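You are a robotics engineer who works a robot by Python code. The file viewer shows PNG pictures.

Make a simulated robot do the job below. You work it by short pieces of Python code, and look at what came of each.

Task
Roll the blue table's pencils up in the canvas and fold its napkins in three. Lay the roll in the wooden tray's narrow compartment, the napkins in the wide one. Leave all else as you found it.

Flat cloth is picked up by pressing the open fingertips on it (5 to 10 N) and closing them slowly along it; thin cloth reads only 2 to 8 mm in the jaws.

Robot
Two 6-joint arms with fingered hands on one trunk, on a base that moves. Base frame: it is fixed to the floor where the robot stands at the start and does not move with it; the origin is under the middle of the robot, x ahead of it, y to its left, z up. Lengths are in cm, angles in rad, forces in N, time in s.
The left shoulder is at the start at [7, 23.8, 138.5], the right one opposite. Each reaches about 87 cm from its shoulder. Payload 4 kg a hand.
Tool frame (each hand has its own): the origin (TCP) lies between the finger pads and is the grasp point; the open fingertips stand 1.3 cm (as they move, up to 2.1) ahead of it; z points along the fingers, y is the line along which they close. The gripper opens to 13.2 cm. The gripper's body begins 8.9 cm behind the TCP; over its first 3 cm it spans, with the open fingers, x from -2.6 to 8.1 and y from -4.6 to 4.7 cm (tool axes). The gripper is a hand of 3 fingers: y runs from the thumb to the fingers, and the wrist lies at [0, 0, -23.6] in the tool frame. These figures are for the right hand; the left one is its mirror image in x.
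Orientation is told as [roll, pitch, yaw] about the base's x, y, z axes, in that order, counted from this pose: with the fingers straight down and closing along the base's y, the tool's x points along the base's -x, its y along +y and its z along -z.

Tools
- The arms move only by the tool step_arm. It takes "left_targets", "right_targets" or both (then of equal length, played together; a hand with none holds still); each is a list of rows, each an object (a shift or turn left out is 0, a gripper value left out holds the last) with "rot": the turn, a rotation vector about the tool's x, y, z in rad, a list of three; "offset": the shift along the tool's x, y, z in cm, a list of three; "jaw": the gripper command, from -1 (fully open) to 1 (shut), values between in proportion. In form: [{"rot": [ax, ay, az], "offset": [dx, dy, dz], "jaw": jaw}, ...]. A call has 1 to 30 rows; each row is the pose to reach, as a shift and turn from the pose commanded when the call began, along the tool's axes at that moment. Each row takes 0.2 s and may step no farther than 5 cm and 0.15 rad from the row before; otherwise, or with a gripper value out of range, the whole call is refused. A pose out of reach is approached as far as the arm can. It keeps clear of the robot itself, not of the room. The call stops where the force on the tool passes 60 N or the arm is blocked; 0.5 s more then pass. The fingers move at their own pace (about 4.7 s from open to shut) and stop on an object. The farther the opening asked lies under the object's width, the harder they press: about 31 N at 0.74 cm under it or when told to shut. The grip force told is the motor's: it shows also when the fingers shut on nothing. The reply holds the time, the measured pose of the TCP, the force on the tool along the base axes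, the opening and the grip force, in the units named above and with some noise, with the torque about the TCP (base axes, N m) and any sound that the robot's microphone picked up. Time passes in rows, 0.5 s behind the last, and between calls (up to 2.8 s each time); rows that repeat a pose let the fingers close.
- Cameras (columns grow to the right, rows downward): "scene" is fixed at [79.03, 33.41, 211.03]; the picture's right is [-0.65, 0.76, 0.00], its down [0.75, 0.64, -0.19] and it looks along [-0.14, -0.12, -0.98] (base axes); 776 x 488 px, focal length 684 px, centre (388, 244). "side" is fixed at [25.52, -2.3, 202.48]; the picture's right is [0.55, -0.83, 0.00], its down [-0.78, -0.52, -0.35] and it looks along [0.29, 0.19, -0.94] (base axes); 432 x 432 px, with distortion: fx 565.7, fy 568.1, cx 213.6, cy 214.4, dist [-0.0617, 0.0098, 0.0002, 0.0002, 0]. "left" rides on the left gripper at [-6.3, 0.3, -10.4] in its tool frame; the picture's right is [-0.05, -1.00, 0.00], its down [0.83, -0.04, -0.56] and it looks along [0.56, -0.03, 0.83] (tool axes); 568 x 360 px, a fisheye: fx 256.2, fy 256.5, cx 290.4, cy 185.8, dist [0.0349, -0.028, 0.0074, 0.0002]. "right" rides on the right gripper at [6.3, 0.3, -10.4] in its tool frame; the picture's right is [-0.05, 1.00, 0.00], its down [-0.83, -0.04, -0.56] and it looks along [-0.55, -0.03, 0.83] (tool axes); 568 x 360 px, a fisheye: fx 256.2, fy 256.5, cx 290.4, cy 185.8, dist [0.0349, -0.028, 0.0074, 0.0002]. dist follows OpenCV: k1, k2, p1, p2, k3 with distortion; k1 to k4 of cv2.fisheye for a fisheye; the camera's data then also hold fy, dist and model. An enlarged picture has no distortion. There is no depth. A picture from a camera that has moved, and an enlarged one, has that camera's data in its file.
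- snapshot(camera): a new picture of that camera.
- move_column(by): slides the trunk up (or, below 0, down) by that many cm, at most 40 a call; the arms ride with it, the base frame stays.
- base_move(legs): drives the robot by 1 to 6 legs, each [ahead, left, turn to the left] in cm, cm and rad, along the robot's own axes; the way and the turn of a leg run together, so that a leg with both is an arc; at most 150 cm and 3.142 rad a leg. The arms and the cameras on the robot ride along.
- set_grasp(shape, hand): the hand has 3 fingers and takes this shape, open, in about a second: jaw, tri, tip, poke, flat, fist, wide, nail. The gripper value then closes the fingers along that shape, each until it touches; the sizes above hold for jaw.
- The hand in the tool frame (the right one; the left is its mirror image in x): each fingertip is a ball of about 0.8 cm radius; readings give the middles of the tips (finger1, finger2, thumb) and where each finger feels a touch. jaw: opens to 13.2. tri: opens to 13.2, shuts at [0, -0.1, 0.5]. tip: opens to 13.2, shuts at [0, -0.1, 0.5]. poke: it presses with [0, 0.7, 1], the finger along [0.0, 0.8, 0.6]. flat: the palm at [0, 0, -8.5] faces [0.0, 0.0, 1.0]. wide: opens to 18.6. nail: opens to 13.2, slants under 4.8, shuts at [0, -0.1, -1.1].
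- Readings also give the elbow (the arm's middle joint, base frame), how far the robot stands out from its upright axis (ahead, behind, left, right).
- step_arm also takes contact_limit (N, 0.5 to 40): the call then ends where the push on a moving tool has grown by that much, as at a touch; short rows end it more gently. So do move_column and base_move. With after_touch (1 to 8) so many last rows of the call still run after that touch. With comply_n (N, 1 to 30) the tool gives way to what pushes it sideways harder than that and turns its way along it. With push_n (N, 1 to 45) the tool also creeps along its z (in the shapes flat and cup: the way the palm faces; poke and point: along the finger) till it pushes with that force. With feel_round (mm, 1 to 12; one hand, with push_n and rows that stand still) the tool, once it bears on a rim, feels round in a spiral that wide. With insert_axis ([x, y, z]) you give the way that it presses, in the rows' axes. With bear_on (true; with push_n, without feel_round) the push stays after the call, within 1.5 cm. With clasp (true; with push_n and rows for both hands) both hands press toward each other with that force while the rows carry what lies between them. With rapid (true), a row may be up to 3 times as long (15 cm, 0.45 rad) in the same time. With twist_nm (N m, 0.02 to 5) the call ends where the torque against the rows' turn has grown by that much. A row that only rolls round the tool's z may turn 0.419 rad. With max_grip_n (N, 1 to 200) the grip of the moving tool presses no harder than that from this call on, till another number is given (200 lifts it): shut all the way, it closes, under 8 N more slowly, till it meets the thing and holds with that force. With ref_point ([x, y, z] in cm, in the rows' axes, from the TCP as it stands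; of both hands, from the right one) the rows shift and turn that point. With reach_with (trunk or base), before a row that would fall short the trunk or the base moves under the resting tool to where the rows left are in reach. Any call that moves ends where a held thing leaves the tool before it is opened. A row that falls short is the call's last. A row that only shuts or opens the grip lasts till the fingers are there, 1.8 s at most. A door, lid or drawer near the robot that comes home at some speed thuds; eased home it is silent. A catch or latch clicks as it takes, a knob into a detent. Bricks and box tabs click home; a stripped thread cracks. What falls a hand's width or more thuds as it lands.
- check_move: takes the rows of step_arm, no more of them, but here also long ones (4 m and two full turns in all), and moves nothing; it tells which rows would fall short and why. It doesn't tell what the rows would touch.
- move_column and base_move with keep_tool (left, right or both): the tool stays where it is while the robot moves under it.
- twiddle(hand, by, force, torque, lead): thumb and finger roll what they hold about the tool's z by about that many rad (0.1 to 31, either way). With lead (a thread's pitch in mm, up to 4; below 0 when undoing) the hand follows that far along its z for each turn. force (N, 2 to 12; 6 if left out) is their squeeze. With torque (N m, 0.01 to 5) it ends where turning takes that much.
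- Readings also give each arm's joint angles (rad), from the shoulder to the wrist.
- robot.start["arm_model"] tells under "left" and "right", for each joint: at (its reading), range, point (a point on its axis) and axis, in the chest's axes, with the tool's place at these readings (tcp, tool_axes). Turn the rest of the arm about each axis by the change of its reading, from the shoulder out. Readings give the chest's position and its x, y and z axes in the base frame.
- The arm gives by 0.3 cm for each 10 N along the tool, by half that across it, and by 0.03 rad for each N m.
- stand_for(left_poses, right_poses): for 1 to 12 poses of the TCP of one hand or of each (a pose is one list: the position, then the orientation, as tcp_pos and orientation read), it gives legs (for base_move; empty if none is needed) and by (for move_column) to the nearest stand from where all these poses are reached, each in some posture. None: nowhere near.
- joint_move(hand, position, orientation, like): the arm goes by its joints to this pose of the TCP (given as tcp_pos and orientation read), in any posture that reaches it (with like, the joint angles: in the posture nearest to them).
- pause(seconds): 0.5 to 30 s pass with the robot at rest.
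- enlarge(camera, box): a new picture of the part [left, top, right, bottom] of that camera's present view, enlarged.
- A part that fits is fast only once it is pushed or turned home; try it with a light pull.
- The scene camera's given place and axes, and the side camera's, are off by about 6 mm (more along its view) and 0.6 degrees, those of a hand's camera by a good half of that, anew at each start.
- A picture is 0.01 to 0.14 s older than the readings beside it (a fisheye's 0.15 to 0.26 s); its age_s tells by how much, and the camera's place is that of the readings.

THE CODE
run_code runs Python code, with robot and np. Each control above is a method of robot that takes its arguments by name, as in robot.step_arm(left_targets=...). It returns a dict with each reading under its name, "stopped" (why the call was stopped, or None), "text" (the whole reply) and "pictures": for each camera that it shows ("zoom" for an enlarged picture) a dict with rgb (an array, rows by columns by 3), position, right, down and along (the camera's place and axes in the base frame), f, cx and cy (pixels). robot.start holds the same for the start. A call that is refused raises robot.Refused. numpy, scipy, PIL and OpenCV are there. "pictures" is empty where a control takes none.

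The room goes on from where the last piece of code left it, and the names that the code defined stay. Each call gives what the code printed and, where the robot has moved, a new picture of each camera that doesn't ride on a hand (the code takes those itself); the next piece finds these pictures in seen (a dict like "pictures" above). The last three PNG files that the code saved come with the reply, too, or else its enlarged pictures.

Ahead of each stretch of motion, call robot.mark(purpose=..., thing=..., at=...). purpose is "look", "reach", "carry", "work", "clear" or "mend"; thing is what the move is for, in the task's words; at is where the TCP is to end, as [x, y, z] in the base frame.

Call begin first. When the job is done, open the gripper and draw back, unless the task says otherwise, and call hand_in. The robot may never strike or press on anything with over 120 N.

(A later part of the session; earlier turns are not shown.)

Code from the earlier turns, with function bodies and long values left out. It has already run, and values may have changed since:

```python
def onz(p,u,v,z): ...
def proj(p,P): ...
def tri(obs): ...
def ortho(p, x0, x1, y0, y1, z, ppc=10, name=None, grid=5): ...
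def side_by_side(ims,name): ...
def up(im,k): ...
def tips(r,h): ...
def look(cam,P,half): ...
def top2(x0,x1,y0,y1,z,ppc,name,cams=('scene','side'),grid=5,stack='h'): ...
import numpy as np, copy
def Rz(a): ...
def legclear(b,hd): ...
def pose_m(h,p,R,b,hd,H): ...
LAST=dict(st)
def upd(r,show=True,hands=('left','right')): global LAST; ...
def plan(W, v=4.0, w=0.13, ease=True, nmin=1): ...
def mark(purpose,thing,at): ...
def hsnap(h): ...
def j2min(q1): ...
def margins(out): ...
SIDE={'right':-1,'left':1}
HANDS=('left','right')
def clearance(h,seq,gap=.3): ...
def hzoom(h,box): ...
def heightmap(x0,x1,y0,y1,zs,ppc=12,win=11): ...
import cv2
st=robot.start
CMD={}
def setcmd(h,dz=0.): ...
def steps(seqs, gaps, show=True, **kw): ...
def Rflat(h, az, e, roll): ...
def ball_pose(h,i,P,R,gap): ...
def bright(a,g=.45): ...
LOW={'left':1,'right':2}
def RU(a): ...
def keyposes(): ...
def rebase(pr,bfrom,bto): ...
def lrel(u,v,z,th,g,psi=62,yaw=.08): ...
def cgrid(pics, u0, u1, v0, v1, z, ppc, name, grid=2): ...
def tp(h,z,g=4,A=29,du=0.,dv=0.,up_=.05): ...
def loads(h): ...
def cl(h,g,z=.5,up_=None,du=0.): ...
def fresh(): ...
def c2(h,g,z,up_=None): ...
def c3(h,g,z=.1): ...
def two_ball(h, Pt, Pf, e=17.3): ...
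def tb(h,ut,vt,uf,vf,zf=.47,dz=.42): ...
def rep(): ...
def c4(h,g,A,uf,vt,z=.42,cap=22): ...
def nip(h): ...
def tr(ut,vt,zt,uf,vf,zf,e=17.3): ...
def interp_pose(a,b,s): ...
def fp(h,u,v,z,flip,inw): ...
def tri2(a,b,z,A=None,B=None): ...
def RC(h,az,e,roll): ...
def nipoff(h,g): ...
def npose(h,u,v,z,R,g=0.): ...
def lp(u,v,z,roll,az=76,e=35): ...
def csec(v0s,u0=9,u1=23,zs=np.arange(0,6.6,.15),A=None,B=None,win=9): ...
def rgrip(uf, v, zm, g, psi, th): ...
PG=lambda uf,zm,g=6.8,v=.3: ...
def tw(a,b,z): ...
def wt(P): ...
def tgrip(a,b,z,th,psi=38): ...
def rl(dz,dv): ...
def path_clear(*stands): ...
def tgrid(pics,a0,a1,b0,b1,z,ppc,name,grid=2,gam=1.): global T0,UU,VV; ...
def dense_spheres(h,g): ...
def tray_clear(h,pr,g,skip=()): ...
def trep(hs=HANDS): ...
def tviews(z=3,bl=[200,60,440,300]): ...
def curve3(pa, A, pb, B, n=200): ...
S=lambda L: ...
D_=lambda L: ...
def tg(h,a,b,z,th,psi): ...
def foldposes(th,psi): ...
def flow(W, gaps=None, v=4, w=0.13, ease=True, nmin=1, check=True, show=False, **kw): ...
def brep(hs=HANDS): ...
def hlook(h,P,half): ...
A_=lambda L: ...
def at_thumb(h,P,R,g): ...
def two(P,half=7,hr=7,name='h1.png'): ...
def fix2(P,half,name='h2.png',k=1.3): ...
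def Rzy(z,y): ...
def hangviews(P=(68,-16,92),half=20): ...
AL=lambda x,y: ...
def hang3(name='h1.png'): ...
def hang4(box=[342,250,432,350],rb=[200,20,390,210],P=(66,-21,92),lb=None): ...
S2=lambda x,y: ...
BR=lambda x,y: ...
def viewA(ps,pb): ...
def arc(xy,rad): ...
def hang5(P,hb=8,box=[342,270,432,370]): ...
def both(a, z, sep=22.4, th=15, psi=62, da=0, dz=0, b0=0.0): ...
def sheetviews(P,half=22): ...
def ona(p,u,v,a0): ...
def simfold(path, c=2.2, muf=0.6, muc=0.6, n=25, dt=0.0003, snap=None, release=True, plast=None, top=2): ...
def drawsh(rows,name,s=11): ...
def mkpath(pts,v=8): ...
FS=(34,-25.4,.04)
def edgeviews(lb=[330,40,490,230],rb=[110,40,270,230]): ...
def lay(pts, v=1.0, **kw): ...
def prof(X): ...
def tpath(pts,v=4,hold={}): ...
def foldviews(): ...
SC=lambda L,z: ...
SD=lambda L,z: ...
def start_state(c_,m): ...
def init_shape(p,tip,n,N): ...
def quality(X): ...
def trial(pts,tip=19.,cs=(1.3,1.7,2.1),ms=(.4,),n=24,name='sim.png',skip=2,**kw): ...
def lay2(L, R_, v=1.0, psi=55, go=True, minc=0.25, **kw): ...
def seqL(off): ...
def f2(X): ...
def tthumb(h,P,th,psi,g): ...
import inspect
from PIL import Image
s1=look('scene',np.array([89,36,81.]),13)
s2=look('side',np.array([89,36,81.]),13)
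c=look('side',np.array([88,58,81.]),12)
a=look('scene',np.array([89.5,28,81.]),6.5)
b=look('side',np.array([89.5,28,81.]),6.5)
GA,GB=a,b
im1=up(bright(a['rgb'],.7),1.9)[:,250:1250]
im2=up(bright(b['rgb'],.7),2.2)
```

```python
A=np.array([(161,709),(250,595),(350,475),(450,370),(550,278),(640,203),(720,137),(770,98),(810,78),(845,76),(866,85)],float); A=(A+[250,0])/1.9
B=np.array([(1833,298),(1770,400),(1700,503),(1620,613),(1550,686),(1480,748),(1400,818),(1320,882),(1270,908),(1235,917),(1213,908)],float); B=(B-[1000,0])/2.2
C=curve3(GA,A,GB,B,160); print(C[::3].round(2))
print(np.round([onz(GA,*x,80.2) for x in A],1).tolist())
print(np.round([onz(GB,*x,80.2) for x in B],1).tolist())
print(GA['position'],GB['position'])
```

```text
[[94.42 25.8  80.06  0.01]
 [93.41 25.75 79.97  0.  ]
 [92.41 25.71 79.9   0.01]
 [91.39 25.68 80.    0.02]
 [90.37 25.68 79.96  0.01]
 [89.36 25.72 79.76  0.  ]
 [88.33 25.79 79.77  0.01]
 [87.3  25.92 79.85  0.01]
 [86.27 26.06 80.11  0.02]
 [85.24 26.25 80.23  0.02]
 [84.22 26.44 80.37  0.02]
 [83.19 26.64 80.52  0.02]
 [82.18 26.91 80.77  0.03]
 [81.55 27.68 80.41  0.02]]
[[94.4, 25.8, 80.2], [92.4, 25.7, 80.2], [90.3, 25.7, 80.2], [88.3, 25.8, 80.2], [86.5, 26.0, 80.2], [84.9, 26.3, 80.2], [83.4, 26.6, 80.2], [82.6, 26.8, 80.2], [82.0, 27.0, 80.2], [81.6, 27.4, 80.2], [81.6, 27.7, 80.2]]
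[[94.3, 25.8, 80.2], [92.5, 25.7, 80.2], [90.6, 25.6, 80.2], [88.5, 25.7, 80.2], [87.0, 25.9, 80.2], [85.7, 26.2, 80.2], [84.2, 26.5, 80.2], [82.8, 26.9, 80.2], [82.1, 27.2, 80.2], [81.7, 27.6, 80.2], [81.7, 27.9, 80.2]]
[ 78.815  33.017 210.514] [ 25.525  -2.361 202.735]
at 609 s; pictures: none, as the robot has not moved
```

```python
import types
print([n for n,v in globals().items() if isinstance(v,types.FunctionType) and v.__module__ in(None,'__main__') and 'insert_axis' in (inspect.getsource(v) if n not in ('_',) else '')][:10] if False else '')
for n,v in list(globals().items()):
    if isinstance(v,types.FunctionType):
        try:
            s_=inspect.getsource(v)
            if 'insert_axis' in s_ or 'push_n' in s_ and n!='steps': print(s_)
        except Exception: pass
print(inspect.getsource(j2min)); print(FS)
def edge_y(x): return 1.05+.0452*(x-42.4)
for W_ in [(34.02,-25.5,.041),(30,-25.5,.2),(28,-25,.35),(26,-22,.5)]:
  for H in (120,131.5,141,147):
    o=[]
    Rl0=Rflat('left',-45,35,0); Rl1=Rflat('left',0,35,0)
    o.append(pose_m('left',ball_pose('left',1,(91,29.2,81),Rl0,1.6)[0],Rl0,W_[:2],W_[2],H))
    o.append(pose_m('left',ball_pose('left',1,(64,3.5,81),Rl1,1.6)[0],Rl1,W_[:2],W_[2],H))
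    best=max((pose_m('right',(x,edge_y(x)-2.4,80),Rflat('right',az,e,-90),W_[:2],W_[2],H),x,az,e) for x in(56,60,64) for az in(70,80,90,100) for e in(-10,0,10,20))
    print(W_,H,np.round(o,2),np.round(best,2),round(legclear(W_[:2],W_[2]),1))
```

```text
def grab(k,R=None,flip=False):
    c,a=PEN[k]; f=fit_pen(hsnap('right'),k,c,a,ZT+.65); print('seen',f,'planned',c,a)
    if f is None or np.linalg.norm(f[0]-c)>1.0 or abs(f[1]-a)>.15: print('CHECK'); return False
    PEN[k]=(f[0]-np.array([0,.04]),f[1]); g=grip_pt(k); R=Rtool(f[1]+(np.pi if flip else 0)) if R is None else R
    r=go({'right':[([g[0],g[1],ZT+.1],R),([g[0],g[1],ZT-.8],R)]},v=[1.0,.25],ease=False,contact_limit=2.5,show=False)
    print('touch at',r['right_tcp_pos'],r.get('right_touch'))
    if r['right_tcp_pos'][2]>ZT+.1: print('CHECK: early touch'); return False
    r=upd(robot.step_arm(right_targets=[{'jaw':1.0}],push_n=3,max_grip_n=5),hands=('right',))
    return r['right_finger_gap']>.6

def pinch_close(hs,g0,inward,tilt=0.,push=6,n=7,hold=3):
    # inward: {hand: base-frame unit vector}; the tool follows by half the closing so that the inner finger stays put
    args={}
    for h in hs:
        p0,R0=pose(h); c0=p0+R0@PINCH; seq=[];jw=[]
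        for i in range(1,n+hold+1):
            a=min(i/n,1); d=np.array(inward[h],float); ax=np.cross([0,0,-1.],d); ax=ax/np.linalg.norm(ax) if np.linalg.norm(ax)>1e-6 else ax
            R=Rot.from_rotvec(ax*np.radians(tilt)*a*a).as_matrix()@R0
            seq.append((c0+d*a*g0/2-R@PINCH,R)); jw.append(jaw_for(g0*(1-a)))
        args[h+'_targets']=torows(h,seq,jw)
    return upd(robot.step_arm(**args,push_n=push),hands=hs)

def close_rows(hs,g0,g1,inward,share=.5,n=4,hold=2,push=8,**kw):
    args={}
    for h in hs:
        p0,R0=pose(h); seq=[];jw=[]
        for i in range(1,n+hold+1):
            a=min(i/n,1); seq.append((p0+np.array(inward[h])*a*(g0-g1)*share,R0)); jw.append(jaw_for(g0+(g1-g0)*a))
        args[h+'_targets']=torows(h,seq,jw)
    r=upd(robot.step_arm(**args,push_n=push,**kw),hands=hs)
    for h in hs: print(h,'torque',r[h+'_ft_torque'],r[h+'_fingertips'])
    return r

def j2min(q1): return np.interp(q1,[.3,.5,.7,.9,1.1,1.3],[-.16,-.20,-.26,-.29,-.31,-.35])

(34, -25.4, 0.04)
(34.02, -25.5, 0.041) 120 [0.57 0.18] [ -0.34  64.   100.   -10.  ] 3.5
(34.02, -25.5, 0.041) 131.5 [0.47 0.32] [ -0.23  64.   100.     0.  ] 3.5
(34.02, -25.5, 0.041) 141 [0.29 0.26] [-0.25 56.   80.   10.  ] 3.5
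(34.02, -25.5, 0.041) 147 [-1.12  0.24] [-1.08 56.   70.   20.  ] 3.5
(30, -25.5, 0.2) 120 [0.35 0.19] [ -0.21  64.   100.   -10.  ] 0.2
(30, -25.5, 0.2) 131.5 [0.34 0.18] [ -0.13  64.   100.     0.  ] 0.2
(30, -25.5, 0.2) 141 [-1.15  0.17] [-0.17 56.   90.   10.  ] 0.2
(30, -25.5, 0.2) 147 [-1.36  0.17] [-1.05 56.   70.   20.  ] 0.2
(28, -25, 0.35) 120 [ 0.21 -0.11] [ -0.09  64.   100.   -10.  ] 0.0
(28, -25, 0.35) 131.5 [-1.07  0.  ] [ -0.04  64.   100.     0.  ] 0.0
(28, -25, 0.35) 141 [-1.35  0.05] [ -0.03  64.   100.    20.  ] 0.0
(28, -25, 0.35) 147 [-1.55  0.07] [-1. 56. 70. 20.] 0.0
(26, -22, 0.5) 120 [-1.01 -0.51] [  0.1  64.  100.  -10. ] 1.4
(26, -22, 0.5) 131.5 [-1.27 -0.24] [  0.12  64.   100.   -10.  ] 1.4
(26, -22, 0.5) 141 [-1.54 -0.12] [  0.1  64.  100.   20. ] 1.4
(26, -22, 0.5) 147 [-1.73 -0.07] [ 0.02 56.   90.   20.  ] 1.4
at 609 s; pictures: none, as the robot has not moved
```

```python
res=[]
for x in (14,16,18,20,22,24,26,28):
  for y in (-30,-28,-26,-24,-22,-20,-18,-16,-14):
    for hd in (0,.15,.3,.45,.6,.75):
      lc=legclear((x,y),hd)
      if lc<2.5: continue
      best=max((pose_m('right',(xx,edge_y(xx)-2.4,80),Rflat('right',az,e,-90),(x,y),hd,H),xx,az,e,H) for xx in(60,65) for az in(75,90) for e in(0,15) for H in(122,131.5))
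      if best[0]>.08: res.append((round(np.hypot(x-34,y+25.5)+25*abs(hd-.04),1),x,y,hd,round(lc,1),np.round(best,2).tolist(),path_clear((x,y,hd))))
res.sort()
for r_ in res[:25]: print(r_)
```

```text
(np.float64(22.0), 26, -26, 0.6, 4.8, [0.09, 65.0, 90.0, 0.0, 131.5], 0.0)
(np.float64(22.1), 26, -24, 0.6, 3.6, [0.12, 65.0, 90.0, 0.0, 131.5], 0.0)
(np.float64(22.4), 20, -18, 0.3, 2.9, [0.09, 65.0, 90.0, 0.0, 131.5], 0.0)
(np.float64(22.8), 22, -22, 0.45, 4.3, [0.1, 65.0, 90.0, 0.0, 131.5], 0.0)
(np.float64(23.5), 22, -20, 0.45, 3.5, [0.13, 65.0, 90.0, 0.0, 131.5], 0.0)
(np.float64(23.8), 28, -26, 0.75, 4.9, [0.15, 65.0, 90.0, 0.0, 131.5], 0.0)
(np.float64(23.9), 28, -24, 0.75, 3.6, [0.19, 65.0, 90.0, 0.0, 122.0], 0.0)
(np.float64(24.0), 24, -26, 0.6, 6.4, [0.11, 65.0, 90.0, 0.0, 131.5], 0.0)
(np.float64(24.1), 24, -24, 0.6, 5.3, [0.14, 65.0, 90.0, 0.0, 131.5], 0.0)
(np.float64(24.2), 18, -18, 0.3, 4.9, [0.12, 65.0, 90.0, 0.0, 131.5], 0.0)
(np.float64(24.2), 28, -28, 0.75, 6.3, [0.12, 65.0, 90.0, 0.0, 131.5], 0.0)
(np.float64(24.3), 20, -24, 0.45, 7.0, [0.09, 65.0, 90.0, 0.0, 131.5], 0.0)
(np.float64(24.3), 24, -28, 0.6, 7.5, [0.08, 65.0, 90.0, 0.0, 131.5], 0.0)
(np.float64(24.4), 22, -18, 0.45, 2.6, [0.16, 65.0, 90.0, 0.0, 122.0], 0.0)
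(np.float64(24.6), 24, -22, 0.6, 4.1, [0.18, 65.0, 90.0, 0.0, 122.0], 0.0)
(np.float64(24.7), 20, -22, 0.45, 6.1, [0.11, 65.0, 90.0, 0.0, 131.5], 0.0)
(np.float64(25.1), 18, -16, 0.3, 4.3, [0.14, 65.0, 90.0, 0.0, 131.5], 0.0)
(np.float64(25.2), 28, -30, 0.75, 7.7, [0.1, 65.0, 90.0, 0.0, 131.5], 0.0)
(np.float64(25.3), 20, -20, 0.45, 5.3, [0.14, 65.0, 90.0, 0.0, 131.5], 0.0)
(np.float64(25.4), 24, -20, 0.6, 3.0, [0.22, 65.0, 90.0, 0.0, 122.0], 0.0)
(np.float64(25.8), 14, -14, 0.15, 6.2, [0.09, 65.0, 90.0, 15.0, 131.5], 0.0)
(np.float64(25.8), 26, -26, 0.75, 6.4, [0.19, 65.0, 90.0, 0.0, 122.0], 0.0)
(np.float64(25.9), 26, -24, 0.75, 5.0, [0.23, 65.0, 90.0, 0.0, 122.0], 0.0)
(np.float64(26.0), 16, -18, 0.3, 6.8, [0.09, 65.0, 90.0, 15.0, 131.5], 0.0)
(np.float64(26.0), 22, -26, 0.6, 8.1, [0.13, 65.0, 90.0, 0.0, 131.5], 0.0)
at 609 s; pictures: none, as the robot has not moved
```

```python
def gridded(p,x0,x1,y0,y1,z,ppc,step=2,g=.7):
    im=bright(ortho(p,x0,x1,y0,y1,z,ppc),g).copy(); return im
Hm,Sc,_=heightmap(78,99,22,48,np.arange(79.8,84.5,.15))
print(Hm.shape)
col=cv2.applyColorMap(np.clip((Hm-80)/4*255,0,255).astype(np.uint8),cv2.COLORMAP_JET)[...,::-1].copy(); col[Sc<.35]=0
side_by_side([up(bright(ortho(s1,78,99,22,48,80.5,12),.7),2.4),up(col,2.4)],'h1.png')
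```

```text
(252, 312)
at 609 s; pictures: h1.png
```

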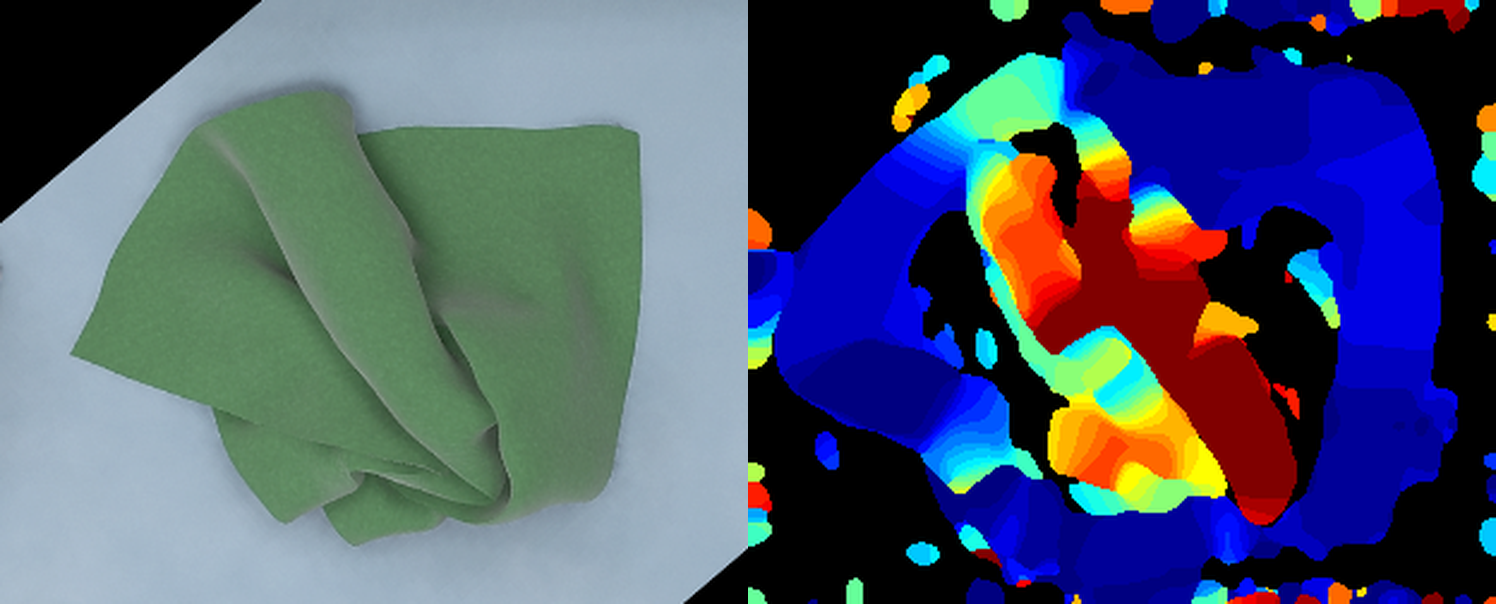

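```python
def trail(pts,th0,L=13.,ds=1.):
    P=np.array(pts,float); t=np.r_[0,np.cumsum(np.linalg.norm(np.diff(P,axis=0),axis=1))]
    from scipy.interpolate import CubicSpline
    cs=CubicSpline(t,P,bc_type='natural'); tt=np.linspace(0,t[-1],400); Q=cs(tt); s=np.r_[0,np.cumsum(np.linalg.norm(np.diff(Q,axis=0),axis=1))]
    th=[np.radians(th0)]
    for i in range(1,len(Q)):
        d=Q[i]-Q[i-1]; th.append(th[-1]+np.sin(np.arctan2(d[1],d[0])-th[-1])*np.linalg.norm(d)/L)
    ss=np.linspace(0,s[-1],int(round(s[-1]/ds))+1)
    return np.c_[np.interp(ss,s,Q[:,0]),np.interp(ss,s,Q[:,1]),np.degrees(np.interp(ss,s,th))-th0]
P0=np.array([92.2,30.6])
DR=trail([P0,(92,25.5),(89,20.5),(83,17.3),(75,15.3),(60,12),(43.5,8.5)],-37)
def carried(Q,row): return row[:2]+Rz(np.radians(row[2]))[:2,:2]@(np.array(Q)-P0)
for row in DR[::6].tolist()+[DR[-1].tolist()]:
    row=np.array(row); print(row.round(1),'G1',carried((94.4,25.8),row).round(1),'G2',carried((86.7,45.6),row).round(1),'ridge',carried((95.9,37.3),row).round(1),'heap',carried((81,31),row).round(1))
def padpose(h,P,azim,e=38,roll=8,g=1.6):
    R=Rflat(h,-SIDE[h]*azim,e,roll); return ball_pose(h,LOW[h],P,R,g)
print(SIDE)
for bx in (22,24,26,28,34):
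  for A0 in (55,65,75,85):
    m=[pose_m('left',*padpose('left',(r_[0],r_[1],80.9),A0+r_[2]),(bx,-25.8),.04,131.5) for r_ in DR[::3]]
    print(bx,A0,np.round([m[0],min(m[1:-3]),m[-1]],2))
```

```text
[92.2 30.6  0. ] G1 [94.4 25.8] G2 [86.7 45.6] ridge [95.9 37.3] heap [81. 31.]
[ 91.7  24.6 -19.7] G1 [92.2 19.4] G2 [91.6 40.6] ridge [97.5 29.7] heap [81.3 28.8]
[ 88.2  19.8 -42.5] G1 [86.6 14.8] G2 [94.3 34.6] ridge [95.5 22.3] heap [80.2 27.7]
[ 82.8  17.2 -66.2] G1 [79.3 13.3] G2 [94.3 28.3] ridge [90.4 16.5] heap [78.6 27.6]
[ 76.9  15.7 -87. ] G1 [72.3 13.3] G2 [91.6 22. ] ridge [83.8 12.4] heap [76.8 26.9]
[  71.    14.4 -102.5] G1 [65.9 13.3] G2 [86.9 16.6] ridge [76.8  9.4] heap [73.9 25.3]
[  65.1   13.1 -112.7] G1 [59.9 13. ] G2 [81.1 12.4] ridge [69.9  7.1] heap [69.8 23.3]
[  59.3   11.8 -119.3] G1 [54.  12.3] G2 [75.   9.3] ridge [63.3  5.3] heap [65.1 21.4]
[  53.3   10.6 -123.6] G1 [48.1 11.4] G2 [68.9  6.8] ridge [56.9  3.8] heap [59.9 19.7]
[  47.4    9.3 -126.4] G1 [42.3 10.4] G2 [62.8  4.8] ridge [50.6  2.4] heap [54.4 18.1]
[  43.5    8.5 -127.7] G1 [38.4  9.7] G2 [58.7  3.7] ridge [46.5  1.5] heap [50.7 17.1]
{'right': -1, 'left': 1}
22 55 [-1.18 -1.06  0.39]
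22 65 [-1.28 -1.15  0.28]
22 75 [-1.41 -1.26  0.19]
22 85 [-1.54 -1.39  0.13]
24 55 [-1.1   0.12  0.31]
24 65 [-1.2  -1.07  0.2 ]
24 75 [-1.32 -1.18  0.12]
24 85 [-1.46 -1.3   0.07]
26 55 [-1.02  0.28  0.24]
26 65 [-1.12 -0.99  0.13]
26 75 [-1.24 -1.09  0.06]
26 85 [-1.37 -1.22  0.01]
28 55 [0.22 0.38 0.16]
28 65 [-1.04  0.27  0.07]
28 75 [-1.15 -1.01  0.  ]
28 85 [-1.29 -1.13 -0.04]
34 55 [ 0.47  0.23 -0.02]
34 65 [ 0.41  0.13 -0.09]
34 75 [ 0.26  0.06 -0.13]
34 85 [-1.04  0.01 -0.16]
at 609 s; pictures: none, as the robot has not moved
```

```python
A0=49
def padpose(h,P,azim,e=38,roll=8,g=1.6):
    R=Rflat(h,-SIDE[h]*azim,e,roll); return ball_pose(h,LOW[h],P,R,g)
print([round(pose_m('left',*padpose('left',(r_[0],r_[1],80.9),A0+r_[2]*.96),(34.02,-25.5),.041,131.5),2) for r_ in DR[::5].tolist()+[DR[-1]]])
Wl=[padpose('left',(90.5,7,91.5),-48,36,3),padpose('left',(92.5,18,89),0,37,6),padpose('left',(92.3,28.5,84.5),42),padpose('left',(92.2,30.6,81.35),A0)]
out,kn=plan({'left':[CMD['left']]+Wl},[4,4,3,1.5],.13); c=clearance('left',out['left'],1.6); print(len(c),c[:,0].min(),c[:,2].min(),margins(out))
assert c[:,0].min()>.3 and c[:,2].min()>2
mark('reach','green napkin',Wl[-1][0])
flow({'left':Wl},{'left':1.6},v=[4,4,3,1.5])
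p,R=CMD['left']
try:
    r=upd(robot.step_arm(left_targets=[{}]*4,push_n=4,insert_axis=(R.T@[0,0,-1]).round(4).tolist()),hands=('left',)); setcmd('left')
except robot.Refused as e: print('refused',e)
print(p.round(2)); brep(['left'])
```

```text
[np.float64(0.49), np.float64(0.48), np.float64(0.54), np.float64(0.68), np.float64(0.83), np.float64(0.83), np.float64(0.75), np.float64(0.63), np.float64(0.49), np.float64(0.34), np.float64(0.18), np.float64(0.04), np.float64(-0.04)]
21 0.49451650499153743 5.202468375702347 {'left': (0.24, 0, 0.0, [0.28, 0.33, 0.0, 1.15, -0.42, -0.83, 2.45])}
21 rows {'left': (0.24, 0, 0.0)}
left None tcp [93.65, 29.61, 82.44] gap 1.61 grip 0.0 tips [[93.4, 31.4, 83.2], [92.2, 30.6, 81.3], [95.0, 28.7, 82.0]] F [0.5, 0.9, -0.6]
l [93.64, 29.65, 81.94] [0.178, -0.897, 0.632] F [-0.3, 0.7, 3.6] gap 1.63 grip 0.1
   left_mean force: [0.45, 1.03, 0.61] | left_touch: [-, [1.56, 1.54, 1.35], -] | right_mean force: [-0.18, -0.07, -0.89] | left joints allow a turn about the tool's z of: [5.411, -0.524]
[93.65 29.6  82.42]
left None tcp [93.64, 29.65, 81.94] gap 1.63 grip 0.1 tips [[93.4, 31.5, 82.7], [92.2, 30.7, 80.9], [95.0, 28.7, 81.5]] F [-0.3, 0.7, 3.6]
at 616 s; pictures: scene, side
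```

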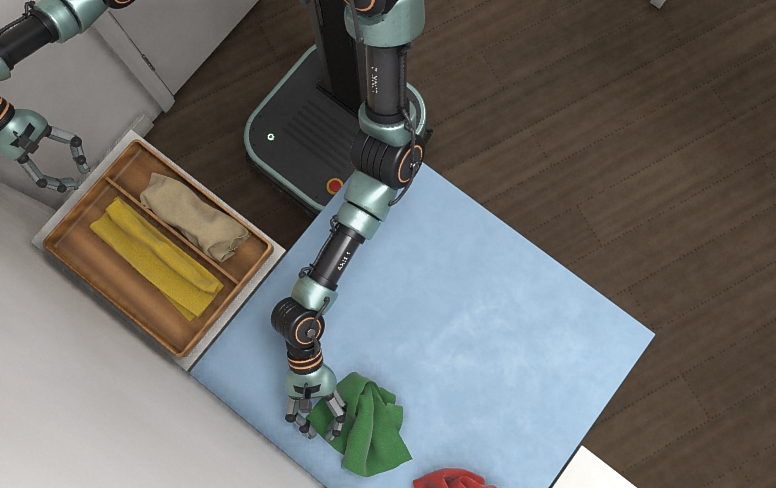

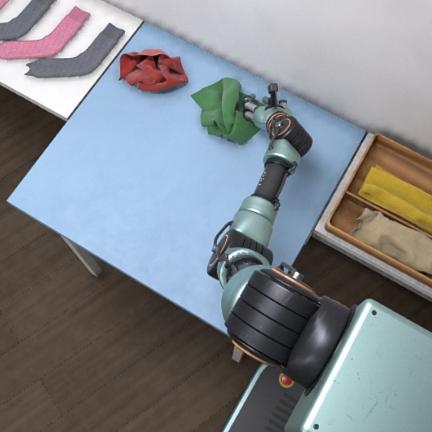

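```python
def slide(h,rows,zb,push=4,g=1.6,roll=8):
    # rows: (x,y,azimuth,pitch) of the pressing ball
    seq=[padpose(h,(r_[0],r_[1],zb),r_[2],r_[3],roll,g) for r_ in rows]; m=margins({h:seq}); print({k:v[:3] for k,v in m.items()}); assert m[h][0]>0
    r=steps({h:seq},{h:[None]*len(seq)},show=False,push_n=push,insert_axis=(CMD[h][1].T@[0,0,-1]).round(4).tolist())
    print(r.get('stopped'),r.get(h+'_touch')); brep([h]); return r
def DRat(s): return np.array([np.interp(s,np.arange(len(DR)),DR[:,k]) for k in range(3)])
for e in (28,32): print(e,[round(pose_m('left',*padpose('left',(*DR[-1,:2],80.9),az,e),(34.02,-25.5),.041,131.5),2) for az in(-50,-55,-60,-65,-70)],[round(pose_m('left',*padpose('left',(r_[0],r_[1],80.9),A0+r_[2]*.9,e),(34.02,-25.5),.041,131.5),2) for r_ in DR[::6]])
zb=tips(LAST,'left')[1][2]; print(zb)
ss=[0,0,.4,1.2,2.4,3.8,5.3,6.8,8.3,9.8,11.3,12.8,14.3,15.8,17.3,18.8,20.2,21.3,22]
rows=[(*DRat(s)[:2],A0+DRat(s)[2]*.92,e) for s,e in zip(ss,[34,30,28]+[28]*20)]
mark('work','green napkin',padpose('left',(*DR[-1,:2],80.9),-60,28)[0])
slide('left',rows,zb)
top2(62,100,5,48,80.3,20,'h1.png')
```

```text
28 [np.float64(-0.02), np.float64(0.0), np.float64(0.03), np.float64(0.07), np.float64(0.1)] [np.float64(0.44), np.float64(0.44), np.float64(0.54), np.float64(0.72), np.float64(0.79), np.float64(0.71), np.float64(0.59), np.float64(0.45), np.float64(0.3), np.float64(0.15)]
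32 [np.float64(-0.08), np.float64(-0.06), np.float64(-0.03), np.float64(0.0), np.float64(0.04)] [np.float64(0.46), np.float64(0.45), np.float64(0.55), np.float64(0.73), np.float64(0.8), np.float64(0.7), np.float64(0.56), np.float64(0.41), np.float64(0.24), np.float64(0.09)]
80.85351078483467
{'left': (0.29, 2, 0.02)}
None [None, [1.6, 1.69, 1.47], None]
left None tcp [78.45, 14.57, 81.86] gap 1.61 grip 0.2 tips [[80.0, 15.4, 82.9], [79.4, 16.3, 80.8], [78.0, 13.0, 81.4]] F [3.6, 1.5, 11.6]
at 620 s; pictures: scene, side, h1.png
```

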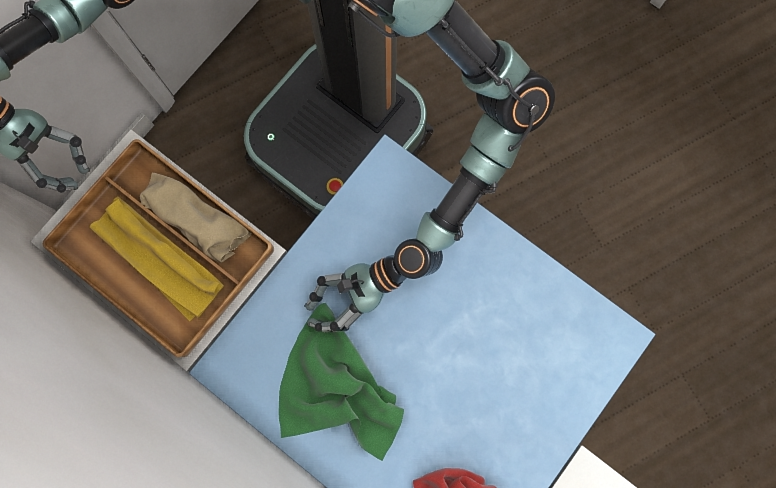

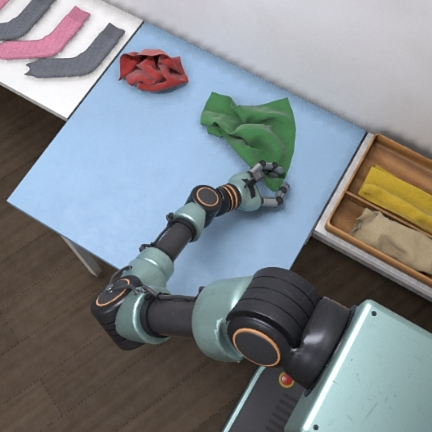

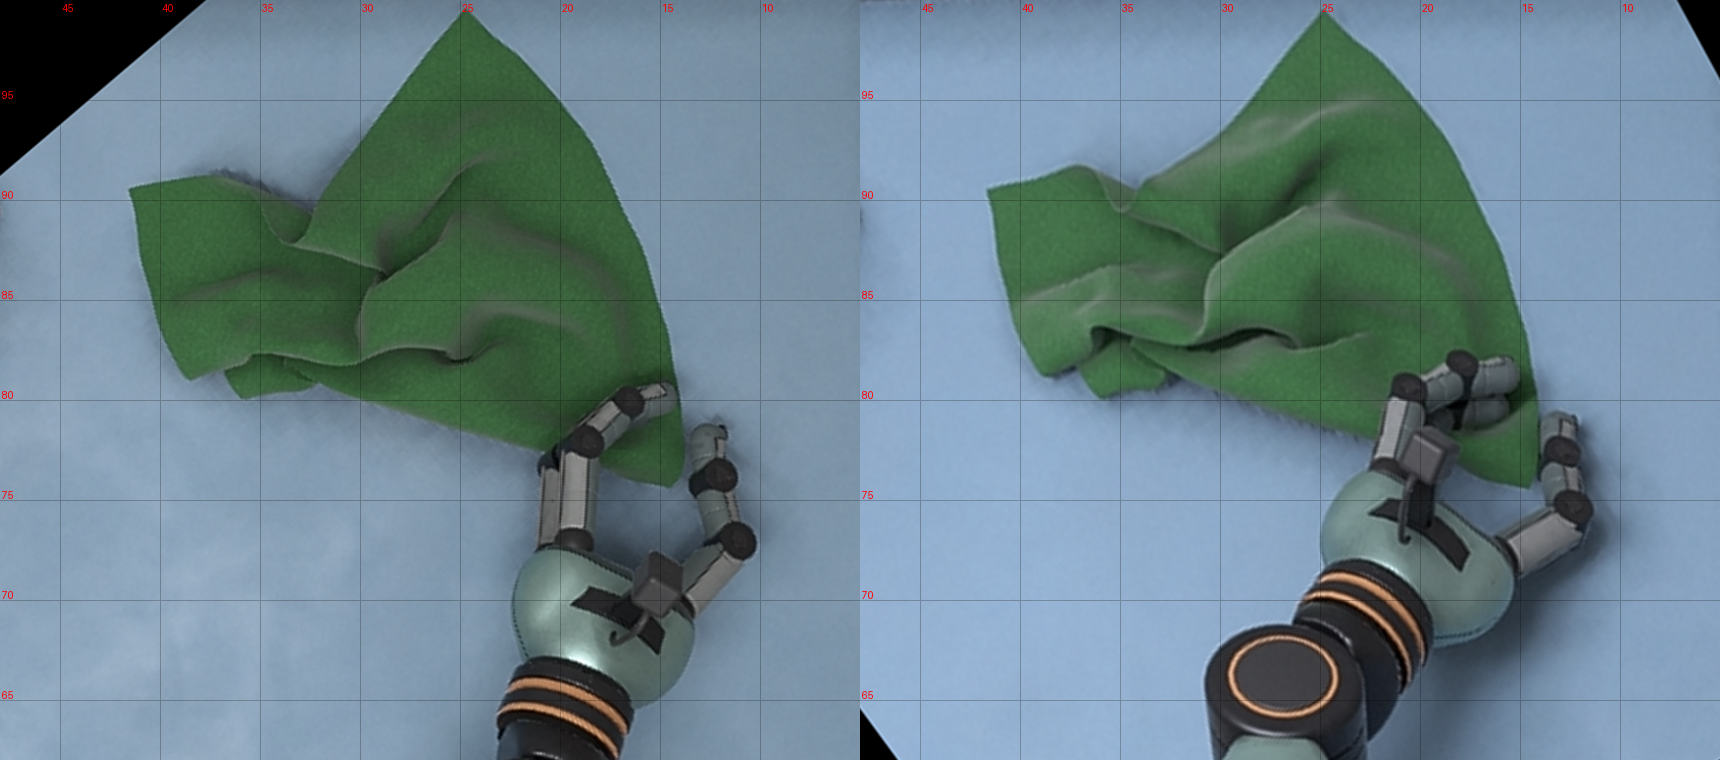

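```python
Pn=tips(LAST,'left')[1]; print(Pn)
for pts in ([(70,13.8),(56,11),(43,9.5)],[(70,12.3),(60,9.3),(51,8.2),(43,8.8)],[(70,11.8),(60,8.3),(51,7.2),(43,8.2)]):
    D_=trail([Pn[:2]]+pts,242,L=18.6)
    G=np.array([r_[:2]+Rz(np.radians(r_[2]))[:2,:2]@(np.array([99.5,24.8])-Pn[:2]) for r_ in D_])
    print(len(D_),D_[-1].round(1),'G2 at x=73:',np.interp(73,G[::-1,0],G[::-1,1]).round(1),'end',G[-1].round(1))
pp=top2(36,80,-8,24,80.0,18,'h1.png',cams=('scene',),grid=2)
```

```text
[79.373 16.292 80.798]
38 [ 43.    9.5 -45.6] G2 at x=73: 4.4 end [63.2  1.1]
39 [ 43.    8.8 -48.3] G2 at x=73: 2.6 end [62.7 -0.6]
39 [ 43.    8.2 -48.8] G2 at x=73: 1.9 end [62.7 -1.3]
at 620 s; pictures: h1.png
```

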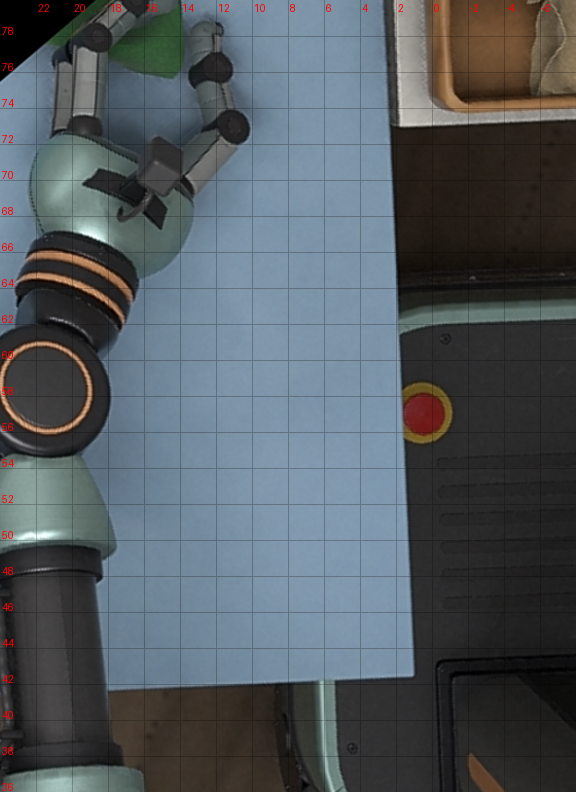

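```python
D2=trail([Pn[:2],(70,11.8),(60,8.3),(51,7.2),(43,8.2)],242,L=18.6)
def D2at(s): return np.array([np.interp(s,np.arange(len(D2)),D2[:,k]) for k in range(3)])
az1=A0+DRat(22)[2]*.92; print(az1)
ss=[.6,1.8,3.4,5.2,7,8.8,10.6,12.4,14.2,16,17.8,19.6,21.4,23.2,25,26.6,28,29,29.5]
rows=[(*D2at(s)[:2],az1+D2at(s)[2]*.85,28-4*s/29.5) for s in ss]
print([round(pose_m('left',*padpose('left',(*D2at(s)[:2],80.9),az1+D2at(s)[2]*.85,24),(34.02,-25.5),.041,131.5),2) for s in (29.5,33,36,38)])
slide('left',rows,Pn[2]+.04)
pp=top2(36,85,-8,38,80.2,19,'h1.png',grid=5)
```

```text
-25.15266898844318
[np.float64(0.23), np.float64(0.18), np.float64(0.15), np.float64(0.13)]
{'left': (0.09, 18, 0.01)}
None [None, [1.58, 1.58, 1.49], None]
left None tcp [49.7, 6.27, 81.87] gap 1.63 grip 0.0 tips [[51.4, 6.2, 82.9], [51.3, 7.2, 80.8], [48.5, 5.1, 81.5]] F [0.1, -0.1, 5.8]
at 625 s; pictures: scene, side, h1.png
```

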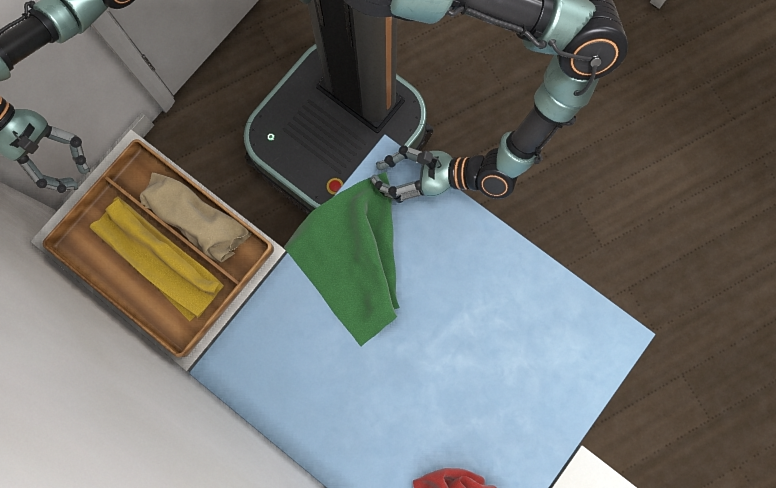

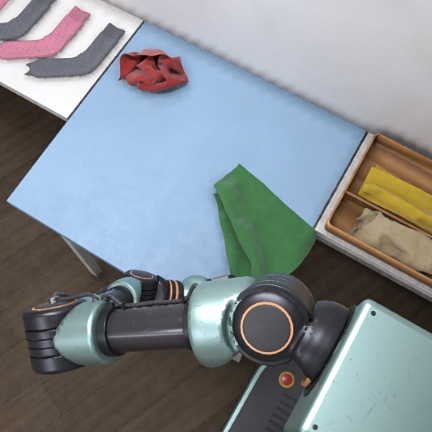

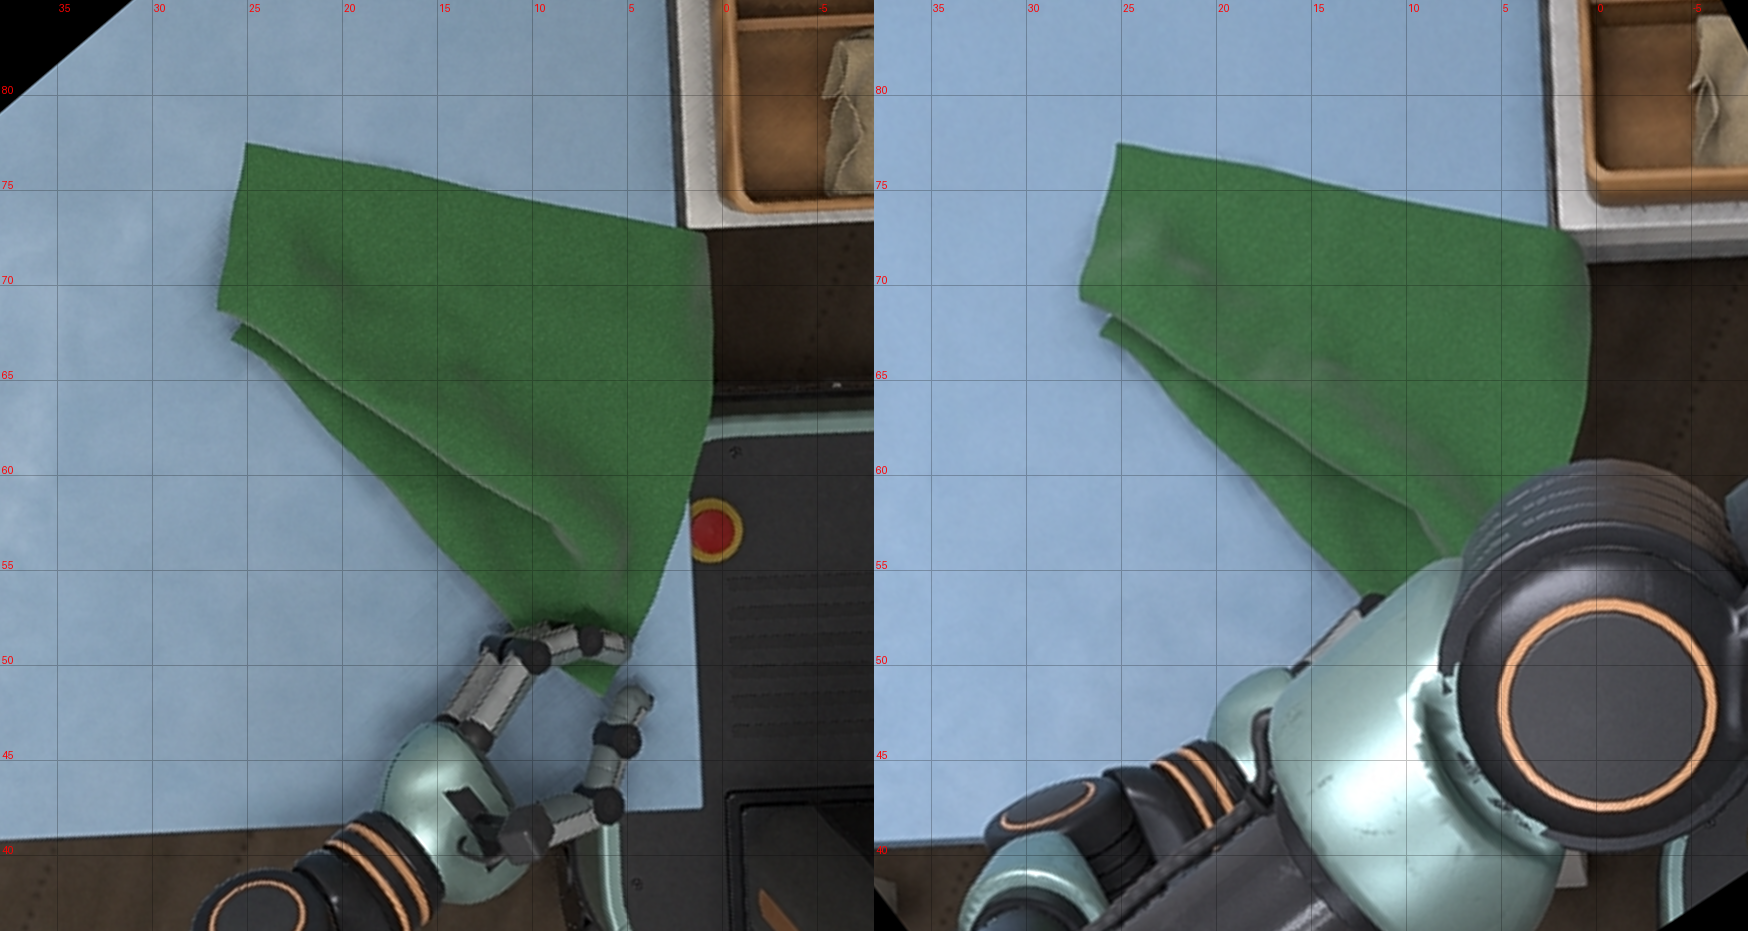

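```python
b=hlook('right',(71,1,79),6); a=hsnap('left'); print(b['position'])
side_by_side([up(bright(b['rgb'],.7),1.6),up(bright(a['rgb'],.8),1.6)],'h1.png')
s1,s2=fix2((70,1,79),5,k=1.4)
```

```text
[ 88.057 -34.752 104.653]
at 625 s; pictures: h1.png, h2.png
```

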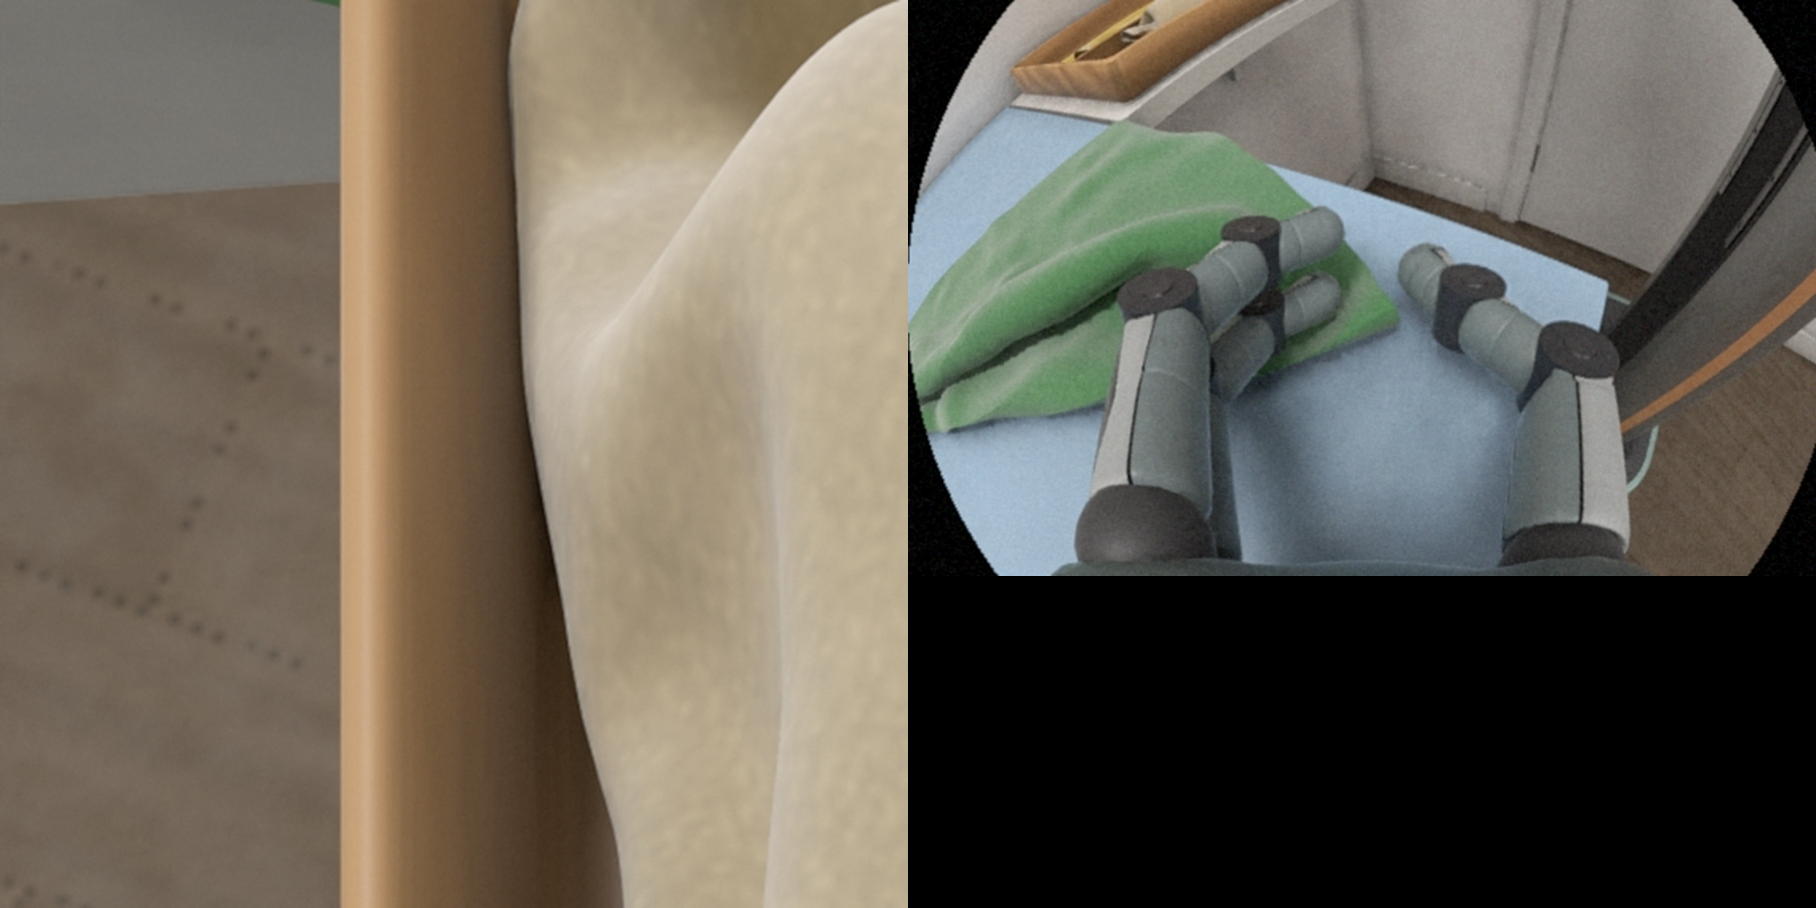

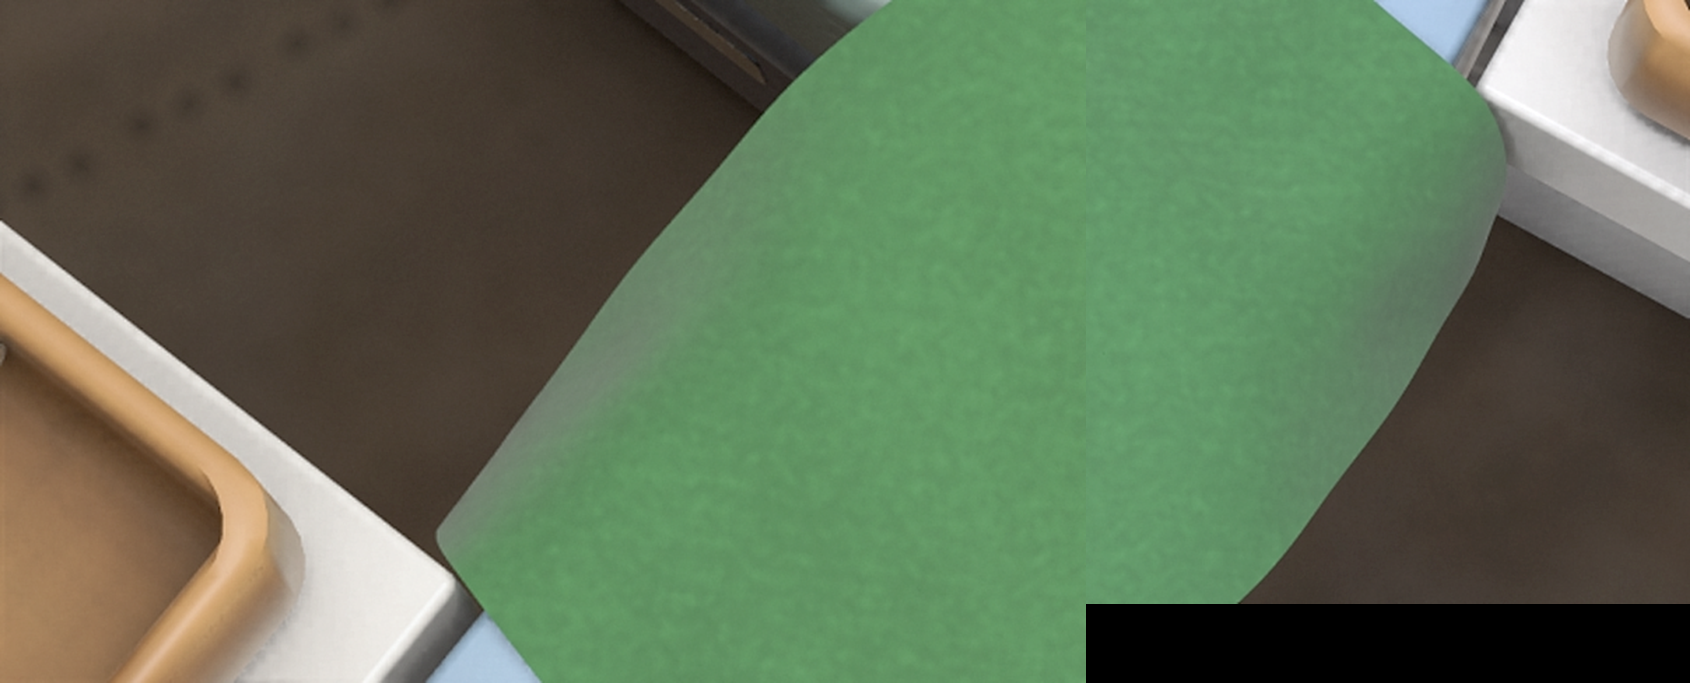

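```python
p_=hsnap('right'); print(proj(p_,[(72,1,79),(60,1.8,80)]))
b=hzoom('right',[110,0,250,90])
side_by_side([up(bright(b['rgb'],.7),1.9),up(bright(p_['rgb'],.8),1.3)],'h1.png')
```

```text
[[193.258 -32.21 ]
 [129.276 -21.157]]
at 625 s; pictures: h1.png
```

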